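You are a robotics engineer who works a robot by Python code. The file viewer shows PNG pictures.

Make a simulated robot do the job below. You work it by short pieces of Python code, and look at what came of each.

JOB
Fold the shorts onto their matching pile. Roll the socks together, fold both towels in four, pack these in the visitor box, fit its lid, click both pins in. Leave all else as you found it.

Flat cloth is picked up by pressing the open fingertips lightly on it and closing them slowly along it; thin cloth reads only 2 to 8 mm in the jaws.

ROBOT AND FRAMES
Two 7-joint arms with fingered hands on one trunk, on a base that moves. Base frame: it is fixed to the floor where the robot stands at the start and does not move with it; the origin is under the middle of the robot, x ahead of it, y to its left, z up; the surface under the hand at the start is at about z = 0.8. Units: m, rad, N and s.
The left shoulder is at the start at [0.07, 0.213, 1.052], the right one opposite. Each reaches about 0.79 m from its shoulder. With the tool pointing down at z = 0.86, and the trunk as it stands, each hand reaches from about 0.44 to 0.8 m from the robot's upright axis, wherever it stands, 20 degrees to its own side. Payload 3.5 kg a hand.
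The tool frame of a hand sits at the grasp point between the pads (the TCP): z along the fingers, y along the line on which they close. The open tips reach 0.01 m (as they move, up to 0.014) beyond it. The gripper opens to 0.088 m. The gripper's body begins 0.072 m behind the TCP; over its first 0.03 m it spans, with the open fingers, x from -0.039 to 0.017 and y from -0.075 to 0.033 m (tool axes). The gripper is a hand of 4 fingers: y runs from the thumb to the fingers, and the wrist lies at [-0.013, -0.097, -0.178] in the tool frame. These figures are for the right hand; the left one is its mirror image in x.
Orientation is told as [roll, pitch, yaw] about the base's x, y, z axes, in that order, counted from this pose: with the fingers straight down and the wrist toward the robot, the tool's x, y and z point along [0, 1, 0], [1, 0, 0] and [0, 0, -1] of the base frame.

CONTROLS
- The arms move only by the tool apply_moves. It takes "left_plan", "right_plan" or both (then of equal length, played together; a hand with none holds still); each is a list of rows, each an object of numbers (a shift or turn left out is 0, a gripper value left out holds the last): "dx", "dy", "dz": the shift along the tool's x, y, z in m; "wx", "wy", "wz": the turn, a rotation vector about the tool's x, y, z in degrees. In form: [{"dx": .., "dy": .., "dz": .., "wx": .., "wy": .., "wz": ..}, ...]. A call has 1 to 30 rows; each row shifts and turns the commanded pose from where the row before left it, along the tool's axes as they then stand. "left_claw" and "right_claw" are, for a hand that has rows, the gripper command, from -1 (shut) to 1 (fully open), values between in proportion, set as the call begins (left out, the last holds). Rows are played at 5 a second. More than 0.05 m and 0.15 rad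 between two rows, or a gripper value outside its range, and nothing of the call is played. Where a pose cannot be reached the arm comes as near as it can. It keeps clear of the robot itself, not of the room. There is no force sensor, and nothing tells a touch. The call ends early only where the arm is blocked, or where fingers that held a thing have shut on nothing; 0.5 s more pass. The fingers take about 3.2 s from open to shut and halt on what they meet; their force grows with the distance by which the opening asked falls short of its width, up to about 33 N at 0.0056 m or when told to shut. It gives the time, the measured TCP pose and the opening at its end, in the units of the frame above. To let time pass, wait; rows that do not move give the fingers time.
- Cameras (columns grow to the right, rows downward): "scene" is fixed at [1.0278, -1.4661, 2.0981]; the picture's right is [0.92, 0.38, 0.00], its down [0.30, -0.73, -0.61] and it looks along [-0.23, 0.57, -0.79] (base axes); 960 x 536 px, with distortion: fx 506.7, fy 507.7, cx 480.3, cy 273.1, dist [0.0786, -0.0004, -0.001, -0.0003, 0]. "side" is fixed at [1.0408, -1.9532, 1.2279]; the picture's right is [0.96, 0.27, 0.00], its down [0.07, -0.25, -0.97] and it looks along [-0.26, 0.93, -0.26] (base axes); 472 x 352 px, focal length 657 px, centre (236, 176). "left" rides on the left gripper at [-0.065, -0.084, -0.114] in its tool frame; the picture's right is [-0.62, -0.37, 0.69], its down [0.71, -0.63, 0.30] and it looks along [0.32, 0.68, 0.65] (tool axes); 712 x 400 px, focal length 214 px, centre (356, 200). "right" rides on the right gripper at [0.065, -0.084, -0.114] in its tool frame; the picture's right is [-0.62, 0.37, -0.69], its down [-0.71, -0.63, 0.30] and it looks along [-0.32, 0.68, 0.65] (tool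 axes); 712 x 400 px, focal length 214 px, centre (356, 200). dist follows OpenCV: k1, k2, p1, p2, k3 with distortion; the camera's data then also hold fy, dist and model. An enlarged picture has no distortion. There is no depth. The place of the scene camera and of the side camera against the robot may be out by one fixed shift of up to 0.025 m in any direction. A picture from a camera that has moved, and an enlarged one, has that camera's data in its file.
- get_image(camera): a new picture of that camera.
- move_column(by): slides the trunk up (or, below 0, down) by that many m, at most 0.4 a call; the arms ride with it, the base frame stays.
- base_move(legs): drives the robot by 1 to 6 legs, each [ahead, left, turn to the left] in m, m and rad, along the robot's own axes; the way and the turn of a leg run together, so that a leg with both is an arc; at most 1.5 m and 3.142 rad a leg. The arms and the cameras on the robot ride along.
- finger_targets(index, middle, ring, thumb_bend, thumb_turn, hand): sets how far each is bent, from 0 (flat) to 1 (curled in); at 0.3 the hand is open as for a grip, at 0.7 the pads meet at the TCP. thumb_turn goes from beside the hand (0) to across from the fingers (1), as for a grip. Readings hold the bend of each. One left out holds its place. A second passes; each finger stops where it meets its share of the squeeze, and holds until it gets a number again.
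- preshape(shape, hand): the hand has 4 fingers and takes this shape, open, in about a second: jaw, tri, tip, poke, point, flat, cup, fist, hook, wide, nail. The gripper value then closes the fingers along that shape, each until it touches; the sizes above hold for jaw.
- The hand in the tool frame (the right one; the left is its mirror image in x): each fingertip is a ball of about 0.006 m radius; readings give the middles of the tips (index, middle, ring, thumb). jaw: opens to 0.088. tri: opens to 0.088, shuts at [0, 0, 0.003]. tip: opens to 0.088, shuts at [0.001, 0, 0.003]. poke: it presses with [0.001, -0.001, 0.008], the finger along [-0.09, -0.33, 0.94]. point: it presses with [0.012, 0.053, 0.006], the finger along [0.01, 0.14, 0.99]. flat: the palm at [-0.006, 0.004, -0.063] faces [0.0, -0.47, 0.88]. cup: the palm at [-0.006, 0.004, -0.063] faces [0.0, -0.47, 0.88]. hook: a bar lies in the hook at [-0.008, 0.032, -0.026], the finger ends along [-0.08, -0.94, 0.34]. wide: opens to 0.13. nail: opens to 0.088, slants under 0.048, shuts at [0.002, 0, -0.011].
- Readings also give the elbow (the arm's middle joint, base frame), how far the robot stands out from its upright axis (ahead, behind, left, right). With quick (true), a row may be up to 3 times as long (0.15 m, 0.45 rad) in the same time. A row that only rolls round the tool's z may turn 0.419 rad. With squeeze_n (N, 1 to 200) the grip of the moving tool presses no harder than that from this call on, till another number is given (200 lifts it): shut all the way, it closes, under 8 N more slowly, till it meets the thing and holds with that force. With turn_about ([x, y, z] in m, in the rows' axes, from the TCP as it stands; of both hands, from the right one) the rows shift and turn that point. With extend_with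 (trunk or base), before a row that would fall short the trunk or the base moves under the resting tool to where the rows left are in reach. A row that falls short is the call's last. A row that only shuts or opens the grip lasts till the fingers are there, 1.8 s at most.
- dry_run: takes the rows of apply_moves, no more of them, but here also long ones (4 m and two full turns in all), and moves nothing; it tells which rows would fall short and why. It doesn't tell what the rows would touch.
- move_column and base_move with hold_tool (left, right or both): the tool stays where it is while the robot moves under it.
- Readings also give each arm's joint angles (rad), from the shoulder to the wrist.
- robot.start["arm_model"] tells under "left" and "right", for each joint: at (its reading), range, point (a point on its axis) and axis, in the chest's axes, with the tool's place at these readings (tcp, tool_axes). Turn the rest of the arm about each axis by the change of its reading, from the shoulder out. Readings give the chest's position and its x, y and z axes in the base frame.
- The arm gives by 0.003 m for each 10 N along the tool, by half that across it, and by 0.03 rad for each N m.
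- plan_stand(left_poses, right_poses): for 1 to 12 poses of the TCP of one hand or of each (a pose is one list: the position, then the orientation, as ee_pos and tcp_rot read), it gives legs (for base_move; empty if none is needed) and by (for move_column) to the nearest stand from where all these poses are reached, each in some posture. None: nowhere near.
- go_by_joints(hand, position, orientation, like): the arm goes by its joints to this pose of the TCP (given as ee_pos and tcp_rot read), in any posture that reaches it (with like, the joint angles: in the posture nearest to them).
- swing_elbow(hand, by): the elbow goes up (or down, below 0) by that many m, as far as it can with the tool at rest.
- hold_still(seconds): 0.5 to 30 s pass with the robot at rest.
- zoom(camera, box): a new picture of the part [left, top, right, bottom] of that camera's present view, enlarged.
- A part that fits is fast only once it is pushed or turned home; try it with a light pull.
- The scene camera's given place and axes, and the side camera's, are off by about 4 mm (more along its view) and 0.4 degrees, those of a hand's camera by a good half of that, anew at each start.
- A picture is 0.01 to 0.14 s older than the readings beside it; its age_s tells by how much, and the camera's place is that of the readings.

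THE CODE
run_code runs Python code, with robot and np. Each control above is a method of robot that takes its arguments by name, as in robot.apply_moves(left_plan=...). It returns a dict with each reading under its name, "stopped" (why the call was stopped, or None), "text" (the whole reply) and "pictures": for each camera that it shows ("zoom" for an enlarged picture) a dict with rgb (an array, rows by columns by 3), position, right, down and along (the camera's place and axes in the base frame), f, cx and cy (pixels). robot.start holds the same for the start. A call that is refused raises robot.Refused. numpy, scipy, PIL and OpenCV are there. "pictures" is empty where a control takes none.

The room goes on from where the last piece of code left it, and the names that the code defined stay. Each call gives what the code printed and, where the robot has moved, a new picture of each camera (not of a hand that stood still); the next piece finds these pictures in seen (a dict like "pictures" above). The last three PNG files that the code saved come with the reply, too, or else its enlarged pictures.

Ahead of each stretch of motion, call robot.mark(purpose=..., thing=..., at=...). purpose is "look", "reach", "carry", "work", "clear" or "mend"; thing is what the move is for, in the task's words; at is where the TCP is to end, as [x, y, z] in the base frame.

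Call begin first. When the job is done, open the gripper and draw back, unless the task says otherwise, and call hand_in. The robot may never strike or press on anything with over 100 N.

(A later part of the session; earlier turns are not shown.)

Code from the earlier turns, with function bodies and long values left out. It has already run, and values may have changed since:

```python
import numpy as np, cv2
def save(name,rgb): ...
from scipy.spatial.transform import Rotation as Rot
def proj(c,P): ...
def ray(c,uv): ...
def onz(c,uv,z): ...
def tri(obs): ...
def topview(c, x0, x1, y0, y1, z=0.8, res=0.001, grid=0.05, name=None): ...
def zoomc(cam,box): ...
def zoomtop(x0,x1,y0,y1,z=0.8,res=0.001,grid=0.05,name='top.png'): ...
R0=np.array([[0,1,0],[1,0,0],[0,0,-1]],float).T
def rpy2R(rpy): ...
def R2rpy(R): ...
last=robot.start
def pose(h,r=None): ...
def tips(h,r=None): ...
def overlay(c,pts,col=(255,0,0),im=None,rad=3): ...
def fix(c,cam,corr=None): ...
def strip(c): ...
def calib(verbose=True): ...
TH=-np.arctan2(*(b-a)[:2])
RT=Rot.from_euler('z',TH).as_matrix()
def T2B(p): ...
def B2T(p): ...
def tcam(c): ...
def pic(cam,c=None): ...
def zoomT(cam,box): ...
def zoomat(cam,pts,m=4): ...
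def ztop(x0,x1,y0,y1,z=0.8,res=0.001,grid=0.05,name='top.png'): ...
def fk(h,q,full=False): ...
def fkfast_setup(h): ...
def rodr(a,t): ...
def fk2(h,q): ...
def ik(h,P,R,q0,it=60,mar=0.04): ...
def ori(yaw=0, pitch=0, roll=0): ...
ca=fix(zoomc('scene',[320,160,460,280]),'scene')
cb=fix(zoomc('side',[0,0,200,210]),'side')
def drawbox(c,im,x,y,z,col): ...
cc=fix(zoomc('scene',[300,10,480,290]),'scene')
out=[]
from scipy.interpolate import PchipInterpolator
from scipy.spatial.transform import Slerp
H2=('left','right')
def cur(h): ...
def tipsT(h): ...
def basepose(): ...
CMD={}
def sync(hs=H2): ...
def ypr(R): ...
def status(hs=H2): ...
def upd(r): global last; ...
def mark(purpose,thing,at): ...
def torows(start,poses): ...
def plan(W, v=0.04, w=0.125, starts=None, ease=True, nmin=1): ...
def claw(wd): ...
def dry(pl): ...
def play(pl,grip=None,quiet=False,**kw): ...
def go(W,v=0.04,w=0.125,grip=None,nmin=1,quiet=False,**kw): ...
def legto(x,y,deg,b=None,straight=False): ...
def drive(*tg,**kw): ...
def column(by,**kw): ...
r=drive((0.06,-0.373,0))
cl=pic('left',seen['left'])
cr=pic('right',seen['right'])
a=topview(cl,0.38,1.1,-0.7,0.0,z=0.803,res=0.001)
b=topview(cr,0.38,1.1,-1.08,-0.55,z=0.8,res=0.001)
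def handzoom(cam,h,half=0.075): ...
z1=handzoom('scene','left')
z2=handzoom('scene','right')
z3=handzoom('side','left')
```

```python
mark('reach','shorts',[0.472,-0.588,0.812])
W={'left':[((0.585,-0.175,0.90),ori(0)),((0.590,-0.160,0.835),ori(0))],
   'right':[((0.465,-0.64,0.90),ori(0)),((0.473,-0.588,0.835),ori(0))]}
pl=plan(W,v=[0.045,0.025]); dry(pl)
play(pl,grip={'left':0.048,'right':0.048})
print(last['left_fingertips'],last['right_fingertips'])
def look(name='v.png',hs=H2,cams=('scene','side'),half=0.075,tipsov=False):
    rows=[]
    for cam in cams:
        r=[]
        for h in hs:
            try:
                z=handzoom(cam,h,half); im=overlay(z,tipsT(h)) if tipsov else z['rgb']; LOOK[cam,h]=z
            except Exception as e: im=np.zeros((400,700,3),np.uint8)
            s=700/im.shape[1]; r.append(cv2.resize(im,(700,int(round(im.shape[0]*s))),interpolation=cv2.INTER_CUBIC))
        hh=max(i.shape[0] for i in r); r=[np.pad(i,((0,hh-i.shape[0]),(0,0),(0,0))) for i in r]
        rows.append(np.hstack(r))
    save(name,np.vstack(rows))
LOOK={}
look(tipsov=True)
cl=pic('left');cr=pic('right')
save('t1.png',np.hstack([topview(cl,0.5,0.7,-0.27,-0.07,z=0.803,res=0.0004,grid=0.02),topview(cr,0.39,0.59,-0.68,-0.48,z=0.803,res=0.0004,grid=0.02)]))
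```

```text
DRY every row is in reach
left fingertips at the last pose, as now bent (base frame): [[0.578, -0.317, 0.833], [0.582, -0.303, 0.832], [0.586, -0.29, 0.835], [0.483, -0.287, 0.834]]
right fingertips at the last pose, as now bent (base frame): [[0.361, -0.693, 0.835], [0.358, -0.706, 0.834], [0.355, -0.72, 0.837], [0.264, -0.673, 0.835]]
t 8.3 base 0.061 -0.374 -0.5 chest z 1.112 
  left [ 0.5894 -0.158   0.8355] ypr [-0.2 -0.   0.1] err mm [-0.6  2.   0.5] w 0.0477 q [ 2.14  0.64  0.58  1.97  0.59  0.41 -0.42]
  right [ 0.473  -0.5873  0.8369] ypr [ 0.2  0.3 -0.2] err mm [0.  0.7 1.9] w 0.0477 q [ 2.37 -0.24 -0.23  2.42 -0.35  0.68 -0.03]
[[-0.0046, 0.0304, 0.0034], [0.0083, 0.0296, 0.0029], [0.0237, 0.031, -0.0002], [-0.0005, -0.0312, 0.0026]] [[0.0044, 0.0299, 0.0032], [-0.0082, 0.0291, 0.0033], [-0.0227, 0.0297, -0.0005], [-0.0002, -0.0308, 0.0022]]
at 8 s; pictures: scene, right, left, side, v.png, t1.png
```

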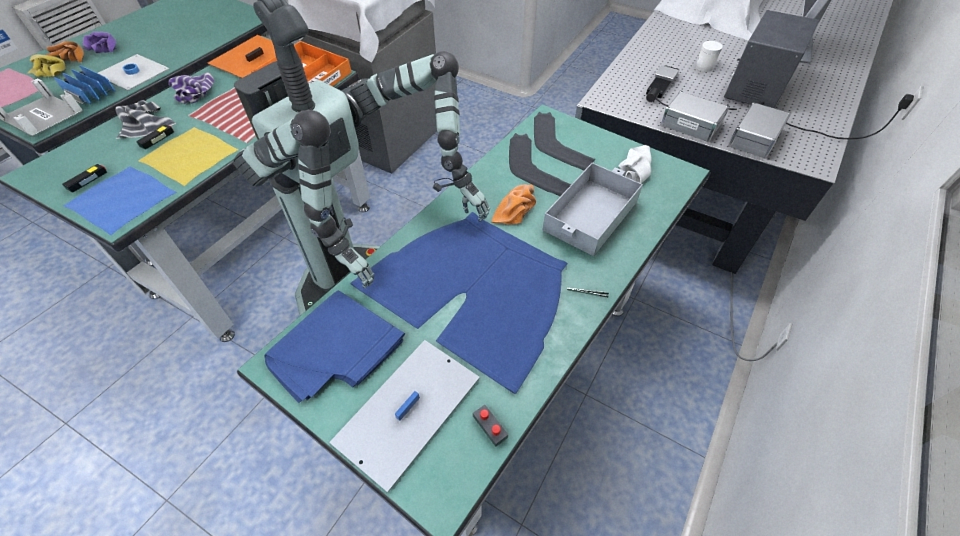

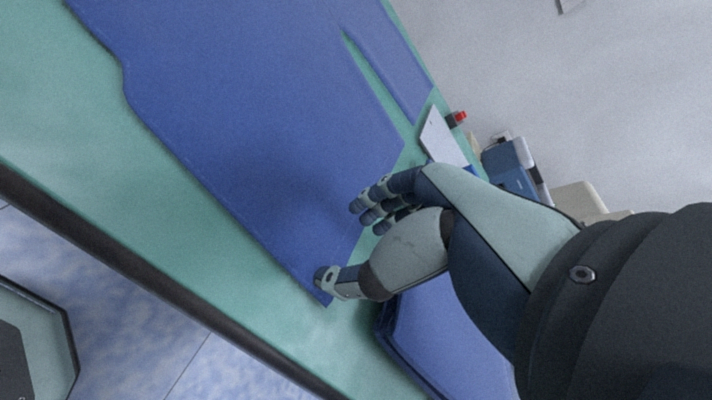

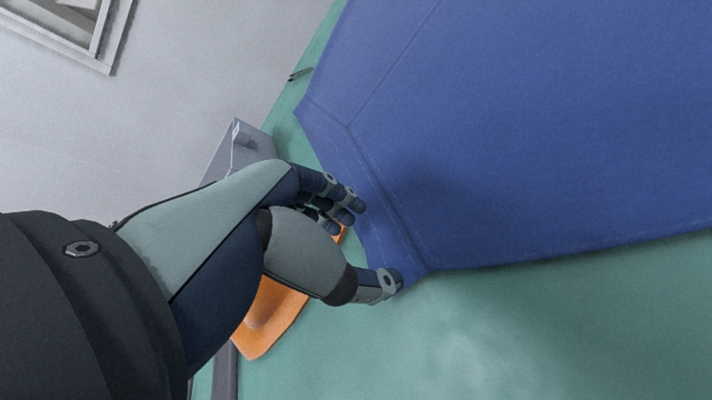

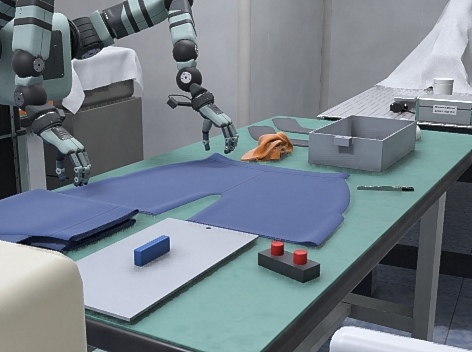

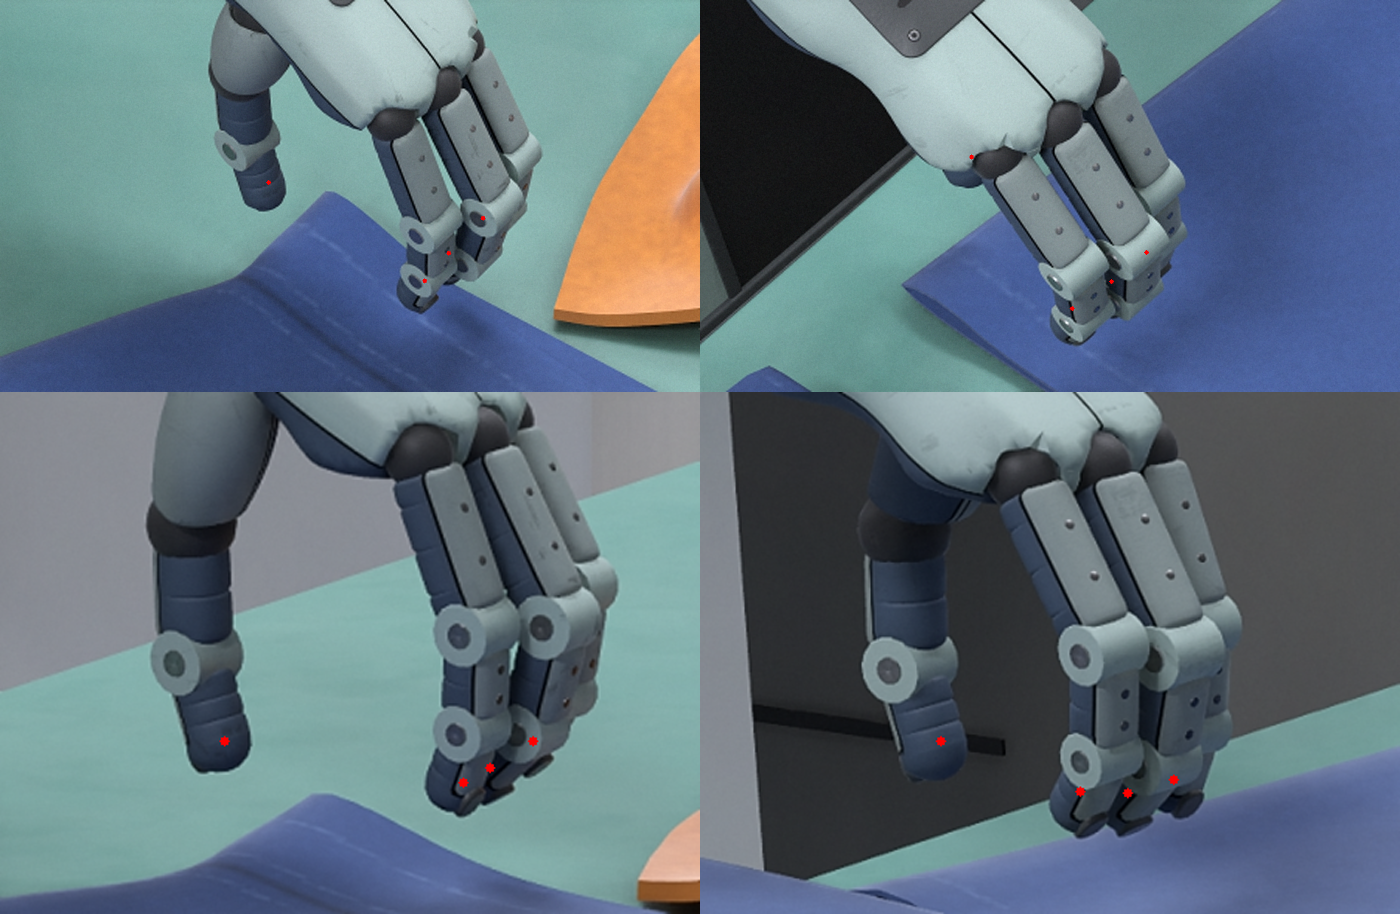

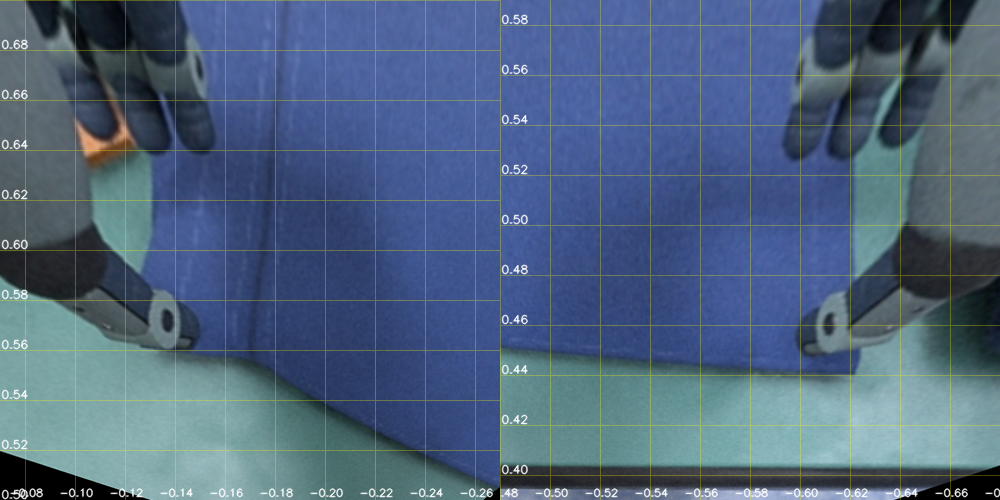

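```python
def ft(hs=H2):
    for h in hs: print('  tips',h,(np.array(last[h+'_fingertips'])*1000).round(1).tolist(),'z',tipsT(h)[:,2].round(4))
go({'left':[((0.593,-0.162,0.816),None)],'right':[((0.477,-0.589,0.815),None)]},v=0.008); ft()
go({'left':[((0.593,-0.162,0.8125),None)],'right':[((0.477,-0.589,0.8115),None)]},v=0.004); ft()
look()
```

```text
t 9.2 base 0.061 -0.374 -0.5 chest z 1.112 
  left [ 0.5931 -0.1601  0.8158] ypr [-0.2 -0.   0.1] err mm [ 0.1  1.9 -0.2] w 0.0477 q [ 2.08  0.62  0.58  1.94  0.55  0.44 -0.43]
  right [ 0.4761 -0.5877  0.816 ] ypr [ 0.   0.1 -0.1] err mm [-0.9  1.3  1. ] w 0.0477 q [ 2.29 -0.17 -0.18  2.38 -0.27  0.72 -0.03]
  tips left [[-4.6, 30.4, 3.4], [8.3, 29.6, 2.9], [23.7, 31.0, -0.2], [-0.5, -31.2, 2.6]] z [0.8124 0.8129 0.816  0.8132]
  tips right [[4.4, 29.9, 3.2], [-8.2, 29.1, 3.3], [-22.7, 29.7, -0.5], [-0.2, -30.8, 2.2]] z [0.8129 0.8128 0.8166 0.8137]
t 9.8 base 0.061 -0.374 -0.5 chest z 1.112 
  left [ 0.5932 -0.1603  0.8125] ypr [-0.2 -0.   0.1] err mm [0.2 1.7 0. ] w 0.0477 q [ 2.06  0.61  0.57  1.93  0.54  0.44 -0.43]
  right [ 0.4768 -0.5883  0.8131] ypr [ 0.   0.2 -0.2] err mm [-0.2  0.7  1.6] w 0.0477 q [ 2.28 -0.17 -0.18  2.37 -0.27  0.73 -0.03]
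  tips left [[-4.6, 30.4, 3.4], [8.3, 29.6, 2.9], [23.7, 31.0, -0.2], [-0.5, -31.2, 2.6]] z [0.8091 0.8096 0.8127 0.8099]
  tips right [[4.4, 29.9, 3.2], [-8.2, 29.1, 3.3], [-22.7, 29.7, -0.5], [-0.2, -30.8, 2.2]] z [0.81   0.8099 0.8138 0.8108]
at 10 s; pictures: scene, right, left, side, v.png
```

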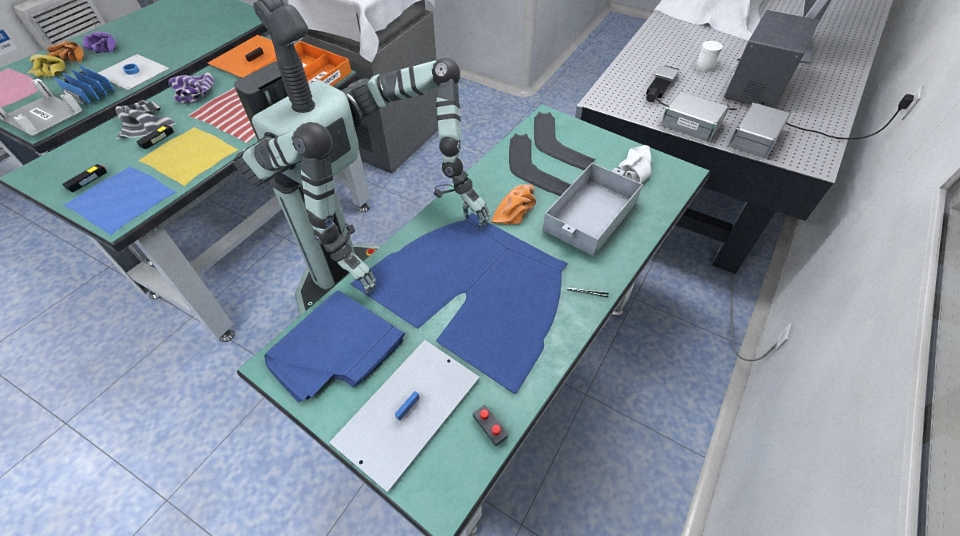

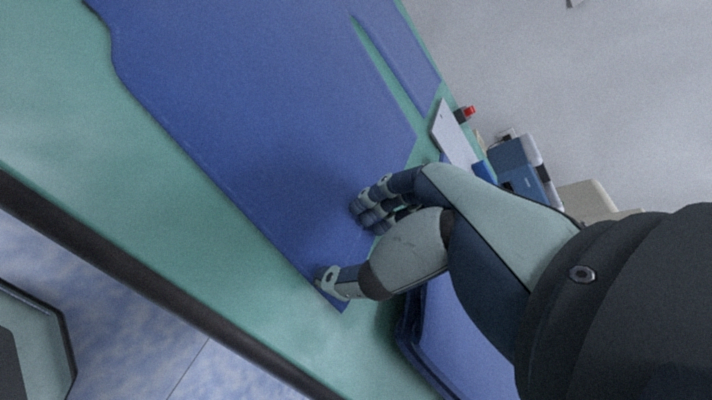

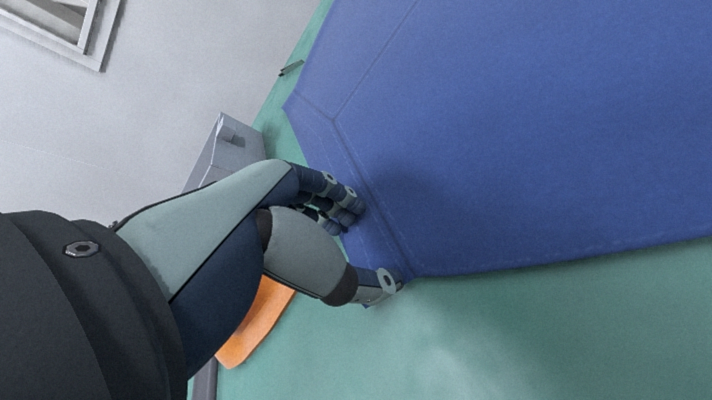

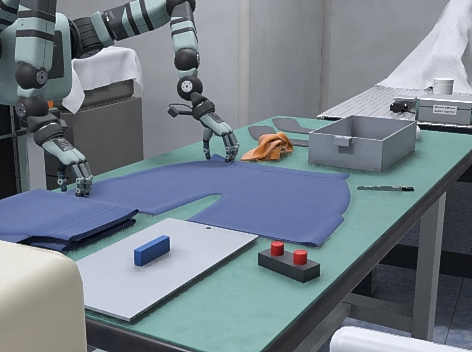

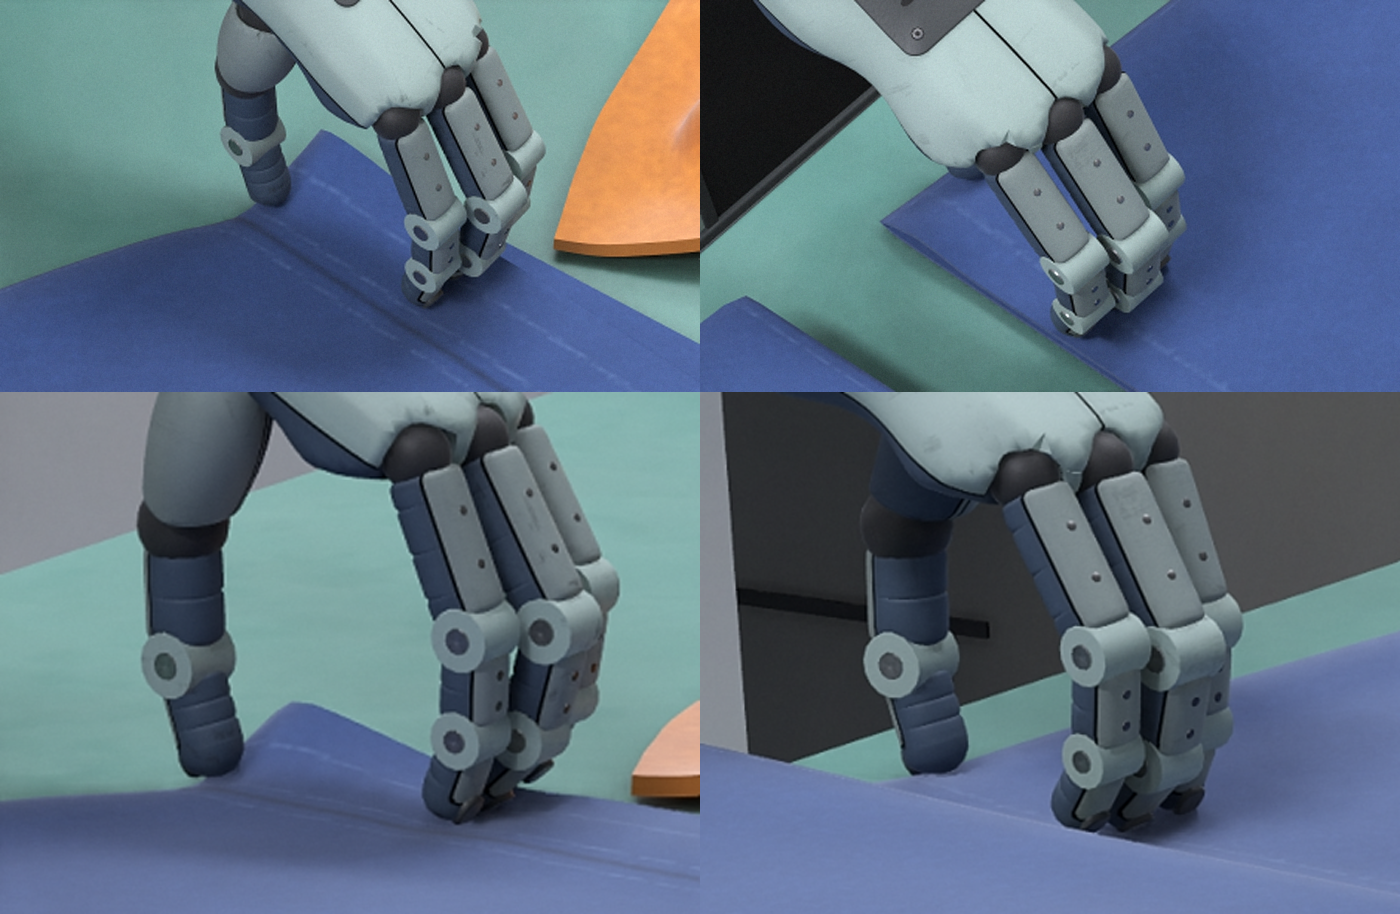

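```python
go({'left':[((0.593,-0.162,0.809),None)],'right':[((0.477,-0.589,0.808),None)]},v=0.004); ft()
look()
```

```text
t 10.3 base 0.061 -0.374 -0.5 chest z 1.112 
  left [ 0.5934 -0.1605  0.8115] ypr [-0.2  0.2  0.1] err mm [0.4 1.5 2.5] w 0.0477 q [ 2.06  0.61  0.57  1.92  0.53  0.45 -0.44]
  right [ 0.4769 -0.5883  0.812 ] ypr [ 0.   0.5 -0.2] err mm [-0.1  0.7  4. ] w 0.0477 q [ 2.27 -0.17 -0.18  2.37 -0.27  0.74 -0.03]
  tips left [[-4.6, 30.4, 3.4], [8.3, 29.6, 2.9], [23.7, 31.0, -0.2], [-0.5, -31.2, 2.6]] z [0.8082 0.8087 0.8119 0.8088]
  tips right [[4.4, 29.9, 3.2], [-8.2, 29.1, 3.3], [-22.7, 29.7, -0.5], [-0.2, -30.8, 2.2]] z [0.8091 0.809  0.8128 0.8095]
at 10 s; pictures: scene, side, v.png
```

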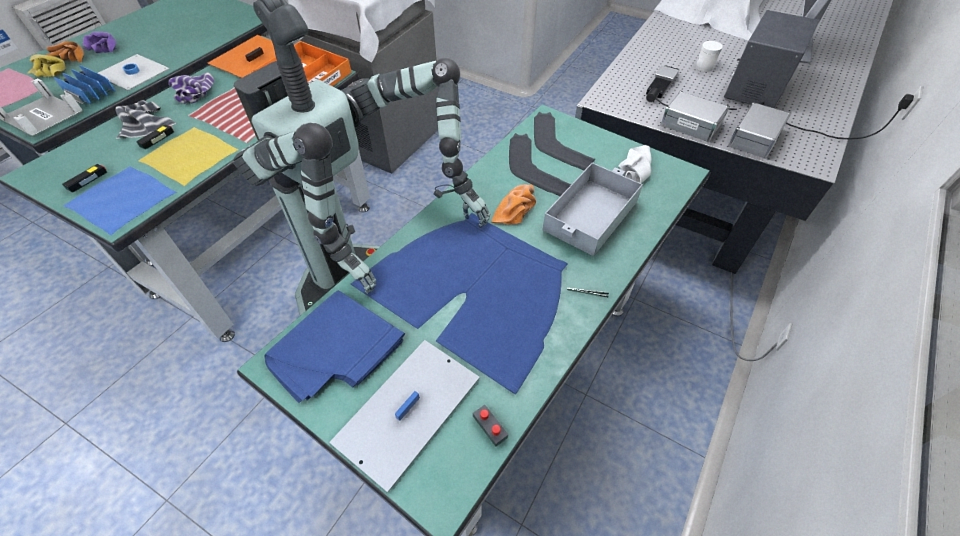

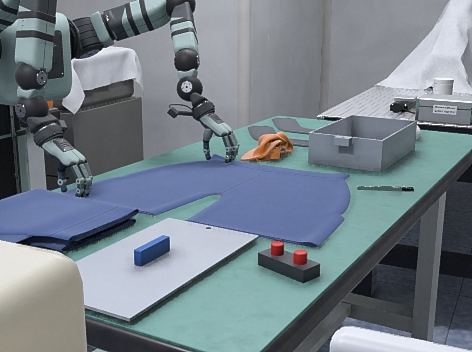

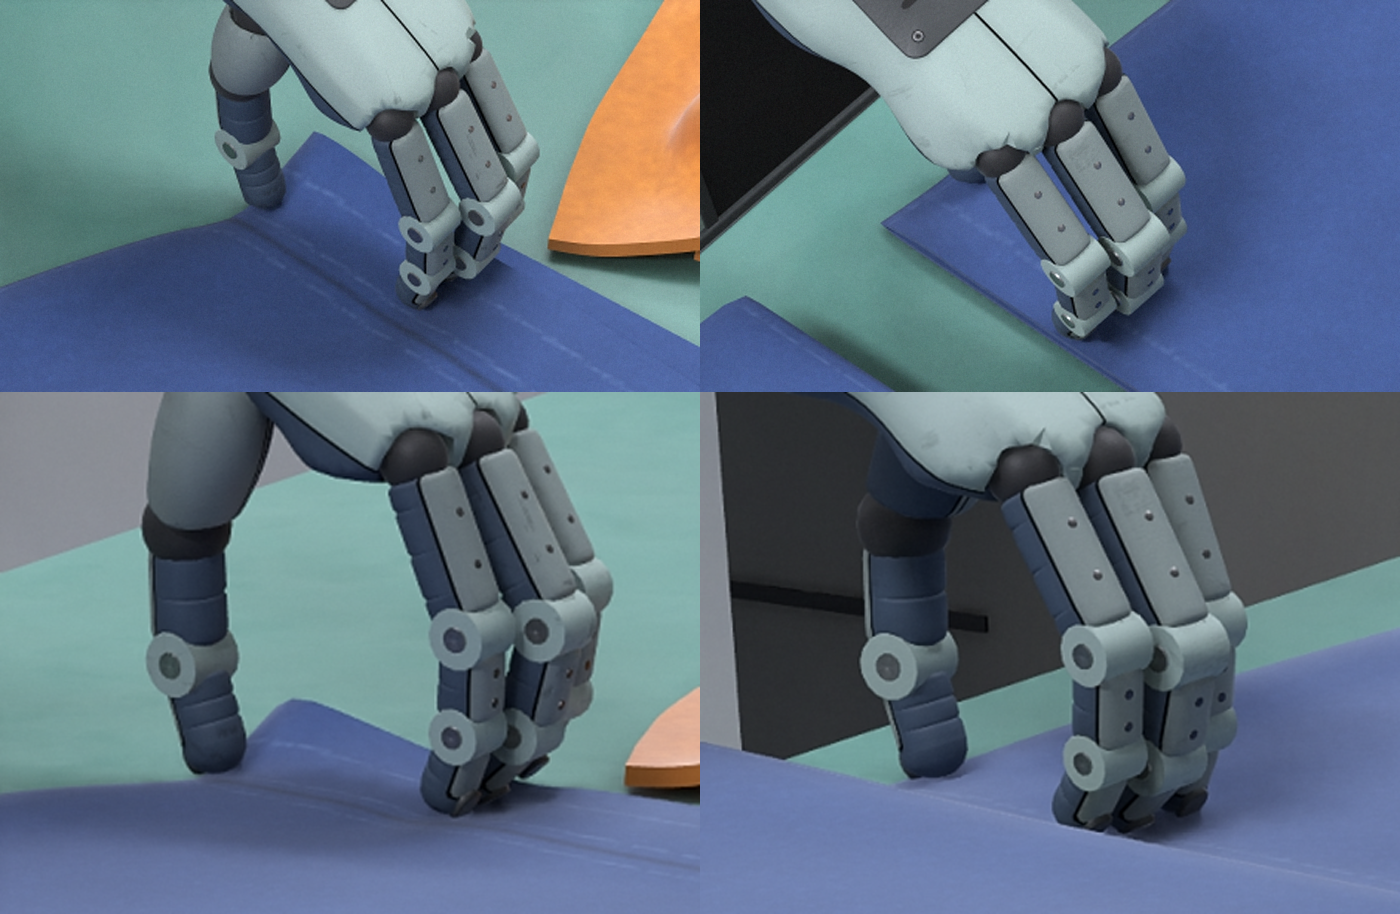

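```python
def hold(hs,n,grip=None,**kw): return play({h:[CMD[h]]*n for h in hs},grip,**kw)
hold(H2,10,grip={'left':0,'right':0}); ft()
look()
```

```text
t 14.9 base 0.061 -0.374 -0.5 chest z 1.112 
  left [ 0.5928 -0.1618  0.8128] ypr [-0.3  0.2 -0.1] err mm [-0.2  0.2  3.8] w 0.0000 q [ 2.06  0.61  0.57  1.93  0.53  0.44 -0.44]
  right [ 0.4777 -0.5881  0.813 ] ypr [ 0.   0.6 -0.1] err mm [0.7 0.9 5. ] w 0.0000 q [ 2.27 -0.17 -0.18  2.37 -0.27  0.73 -0.03]
  tips left [[-5.7, 2.9, 3.8], [8.1, 2.5, 3.5], [23.0, -0.5, 0.0], [-1.4, -11.5, 4.6]] z [0.809  0.8093 0.8128 0.8082]
  tips right [[4.9, 6.0, 3.7], [-8.8, 4.5, 3.0], [-22.9, -1.2, 0.2], [2.4, -5.1, 2.3]] z [0.8094 0.8101 0.8128 0.8106]
at 15 s; pictures: scene, right, left, side, v.png
```

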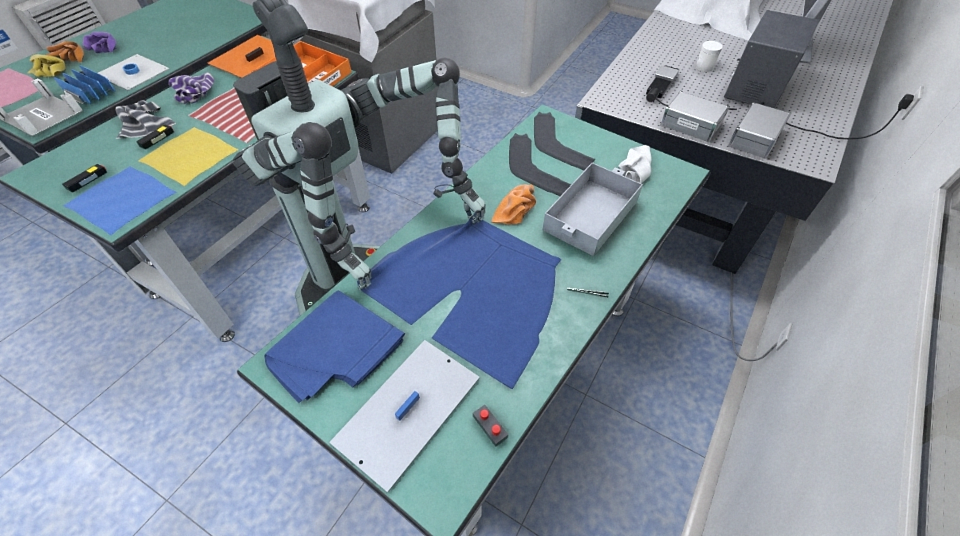

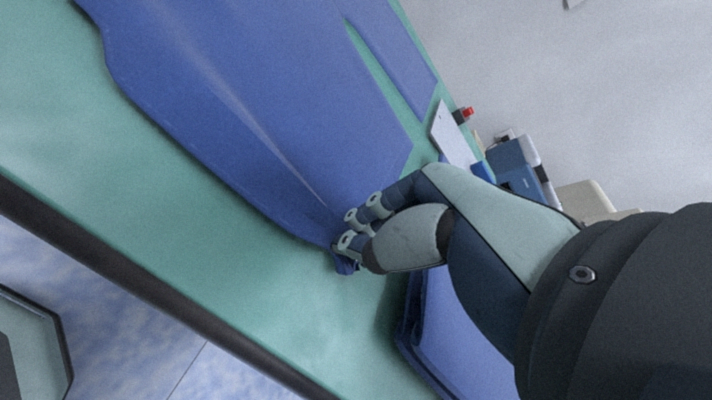

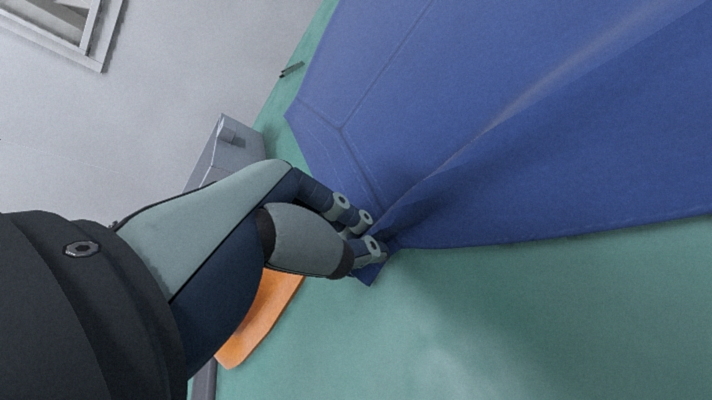

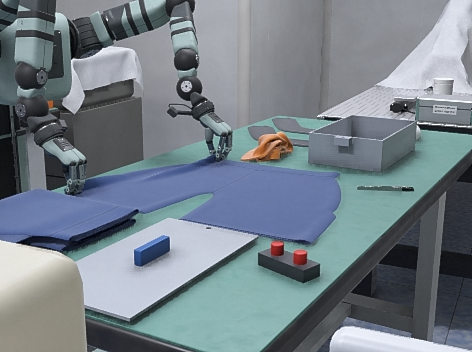

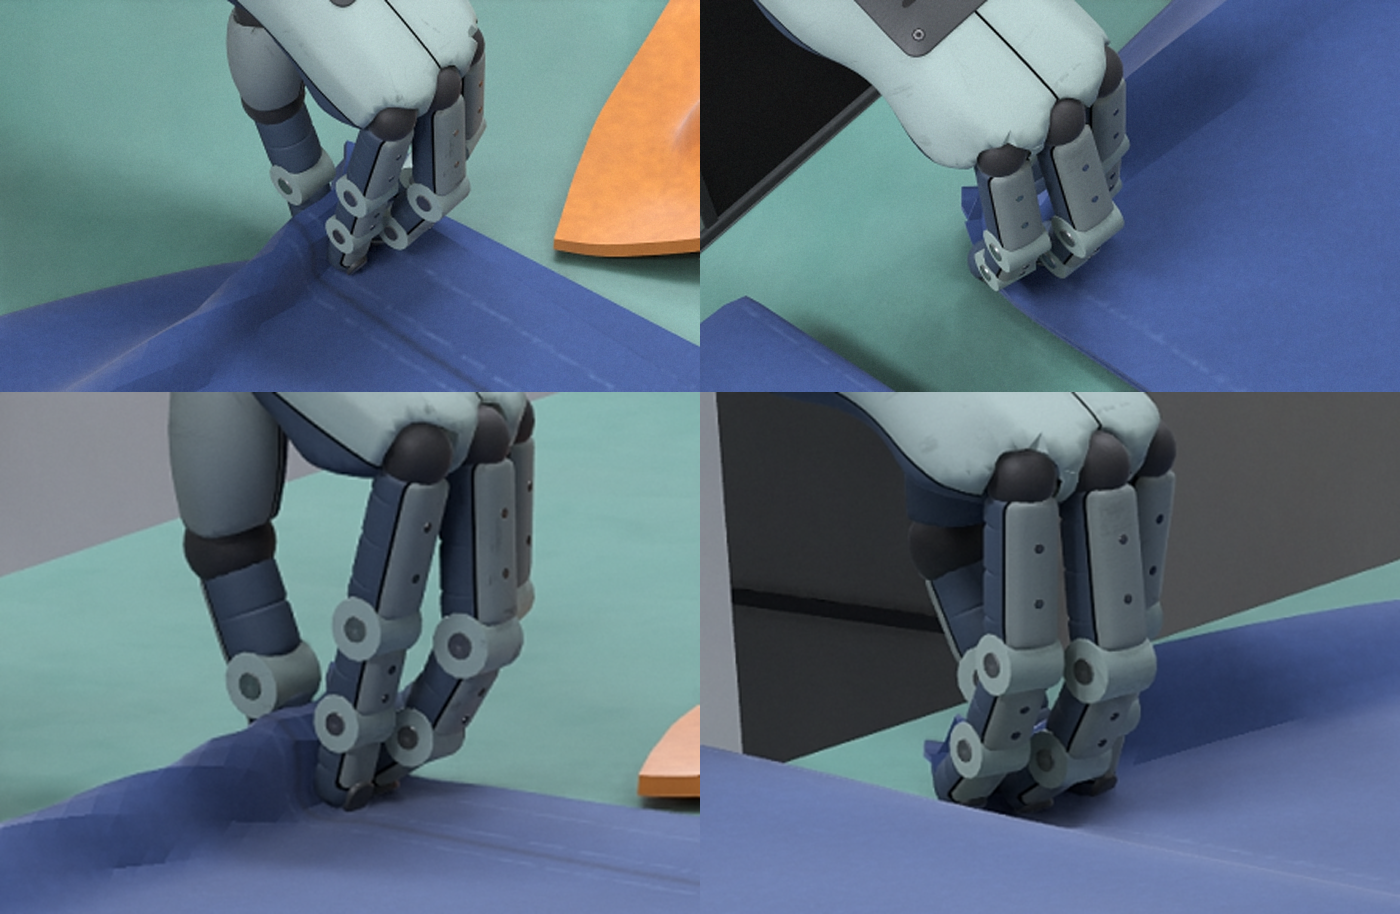

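```python
mark('work','shorts',[0.98,-0.589,0.82])
go({'left':[((0.598,-0.162,0.83),None),((0.625,-0.162,0.87),None)],'right':[((0.485,-0.589,0.84),None),((0.545,-0.589,0.92),None)]},v=0.02); ft()
look(half=0.12)
ztop(0.38,1.15,-0.75,0.0,res=0.001,name='t1.png');
```

```text
t 17.5 base 0.061 -0.374 -0.5 chest z 1.112 
  left [ 0.6245 -0.1603  0.8698] ypr [ 0.2  0.1 -0.1] err mm [-0.5  1.7 -0.2] w 0.0000 q [ 2.17  0.6   0.63  1.85  0.63  0.27 -0.43]
  right [ 0.5436 -0.5874  0.9205] ypr [-0.   0.1  0.1] err mm [-1.4  1.6  0.5] w 0.0000 q [ 2.62 -0.14 -0.15  2.22 -0.21  0.24  0.01]
  tips left [[-5.7, 2.9, 3.8], [9.0, 2.8, 2.3], [23.0, -0.5, 0.0], [-0.8, -10.6, 2.6]] z [0.866  0.8675 0.8698 0.8672]
  tips right [[4.9, 6.0, 3.7], [-8.8, 4.5, 3.0], [-22.9, -1.2, 0.2], [2.5, -4.7, 2.5]] z [0.9168 0.9175 0.9203 0.918 ]
at 19 s; pictures: scene, right, left, side, v.png, t1.png
```

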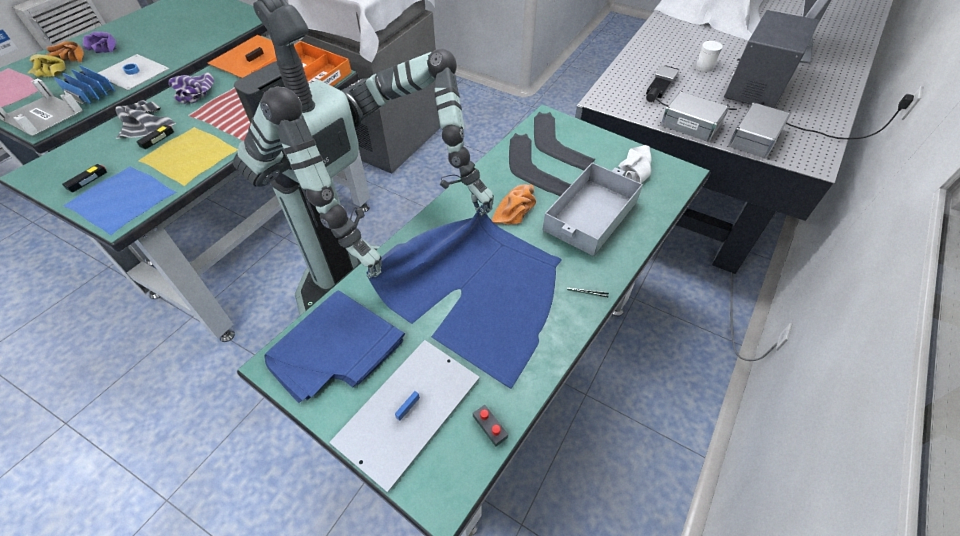

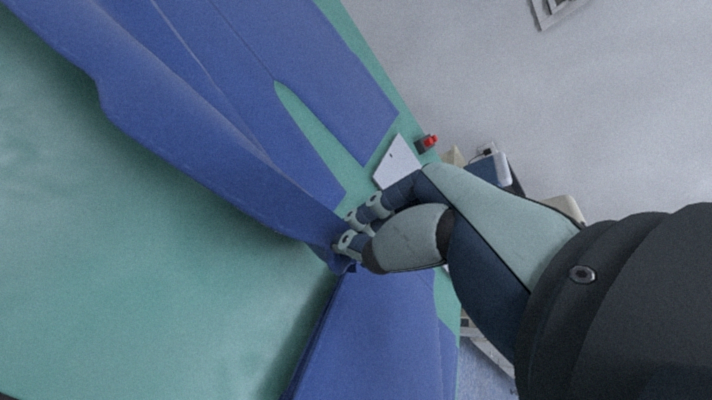

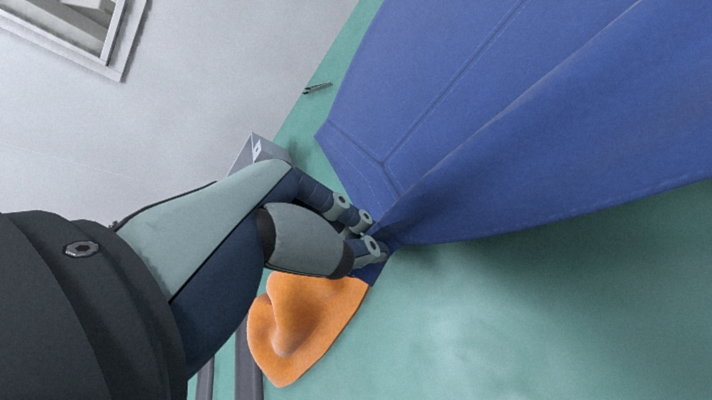

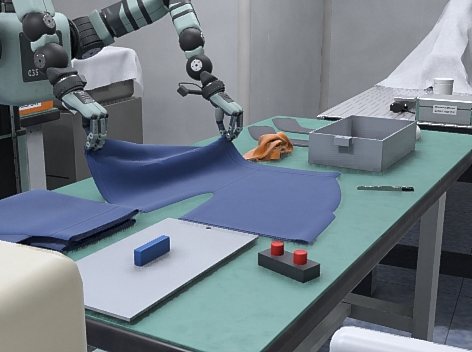

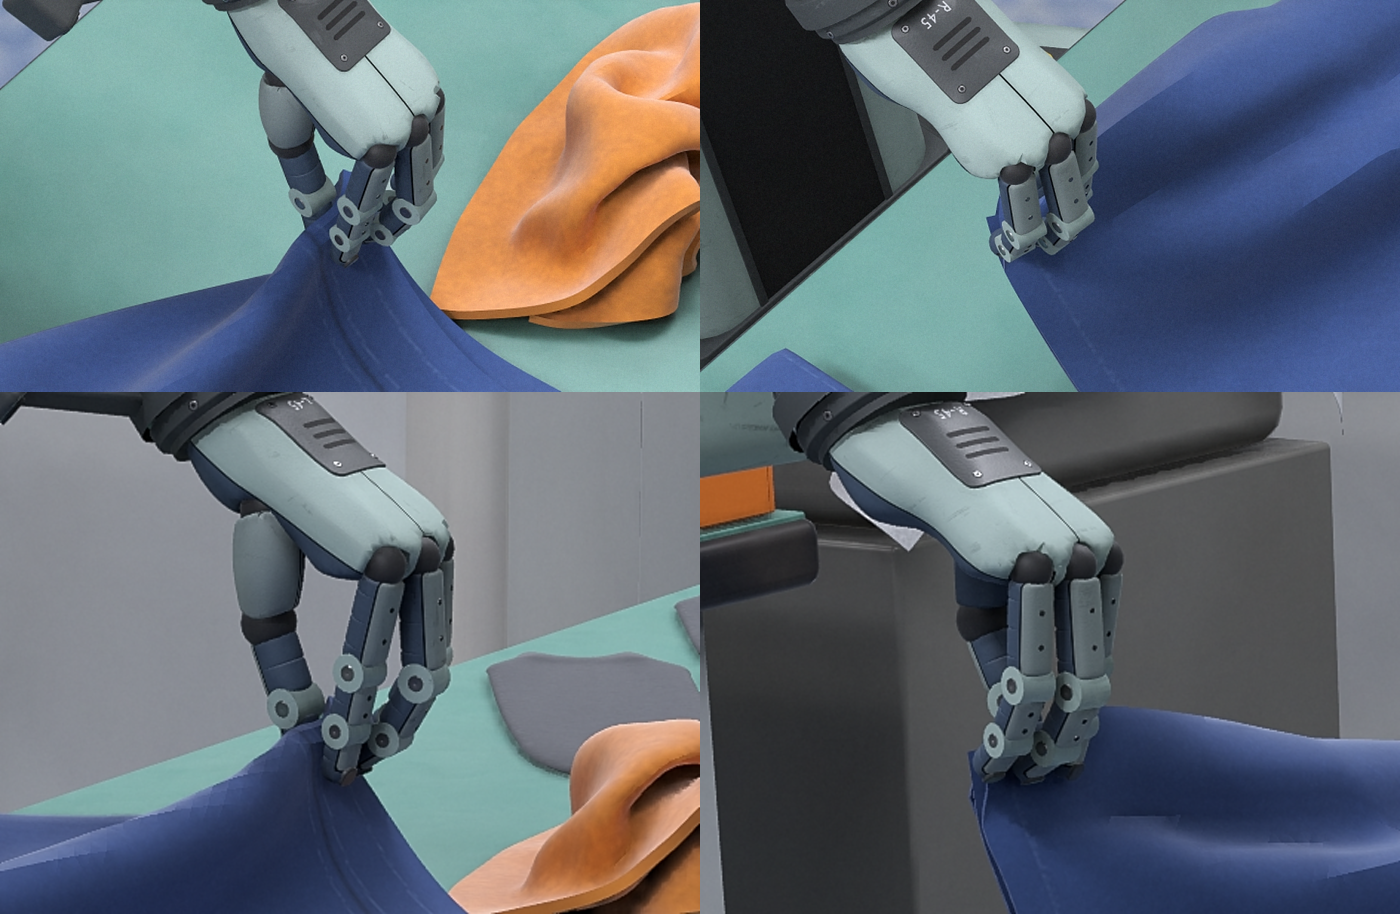

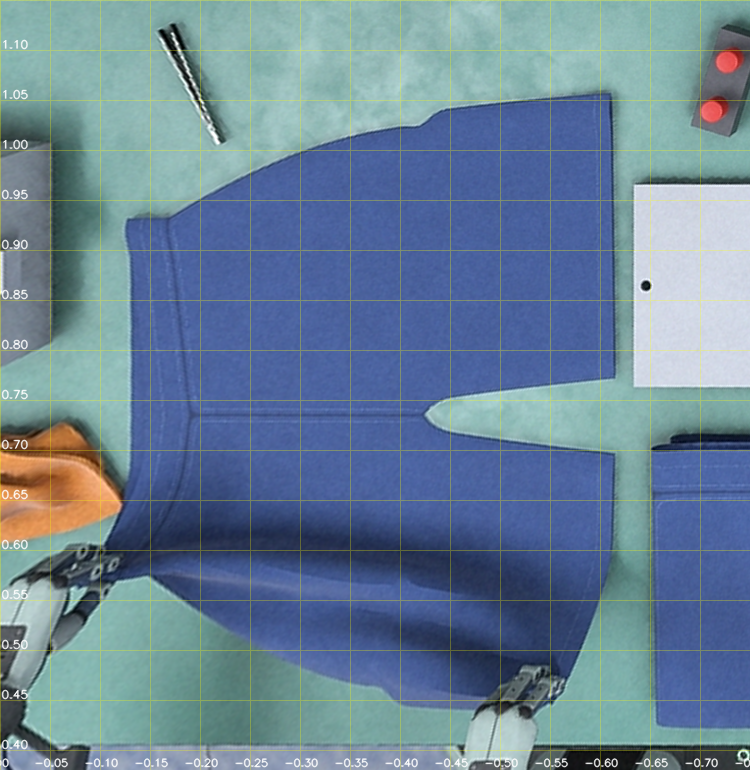

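```python
W={'left':[((0.69,-0.162,0.912),ori(0)),((0.735,-0.162,0.927),ori(0)),((0.757,-0.162,0.923),ori(0))],
   'right':[((0.65,-0.589,0.998),ori(0)),((0.735,-0.589,1.025),ori(0)),((0.772,-0.589,1.018),ori(0))]}
pl=plan(W,v=0.025); dry(pl)
if play(pl):
    r=drive((0.33,-0.374,-0.5),hold_tool='both')
look(half=0.16)
ztop(0.38,1.15,-0.75,0.0,res=0.001,name='t1.png');
```

```text
DRY every row is in reach
left fingertips at the last pose, as now bent (base frame): [[0.695, -0.35, 0.919], [0.698, -0.335, 0.92], [0.698, -0.32, 0.923], [0.683, -0.341, 0.92]]
right fingertips at the last pose, as now bent (base frame): [[0.608, -0.757, 1.016], [0.603, -0.77, 1.017], [0.595, -0.782, 1.02], [0.597, -0.757, 1.018]]
t 23.7 base 0.061 -0.374 -0.5 chest z 1.112 
  left [ 0.7555 -0.1602  0.9233] ypr [ 0.2  0.1 -0. ] err mm [-1.5  1.8  0.3] w 0.0000 q [ 2.04  0.33  0.65  1.13  0.6  -0.19 -0.58]
  right [ 0.7709 -0.5871  1.0196] ypr [ 0.   0.3 -0.3] err mm [-1.1  1.9  1.6] w 0.0000 q [ 2.22 -0.04 -0.14  0.99 -0.17 -0.57  0.12]
t 29.2 base 0.289 -0.377 -1.0 chest z 1.112 
  left [ 0.7486 -0.1623  0.9231] ypr [-0.  -0.  -0.3] err mm [0. 0. 0.] w 0.0000 q [ 2.48  0.76  0.63  2.31  0.85  0.32 -0.22]
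  right [ 0.7614 -0.5891  1.0192] ypr [-0.2 -0.   0.2] err mm [0. 0. 0.] w 0.0000 q [ 2.93 -0.16 -0.17  2.21 -0.24 -0.08  0.02]
at 30 s; pictures: scene, right, left, side, v.png, t1.png
```

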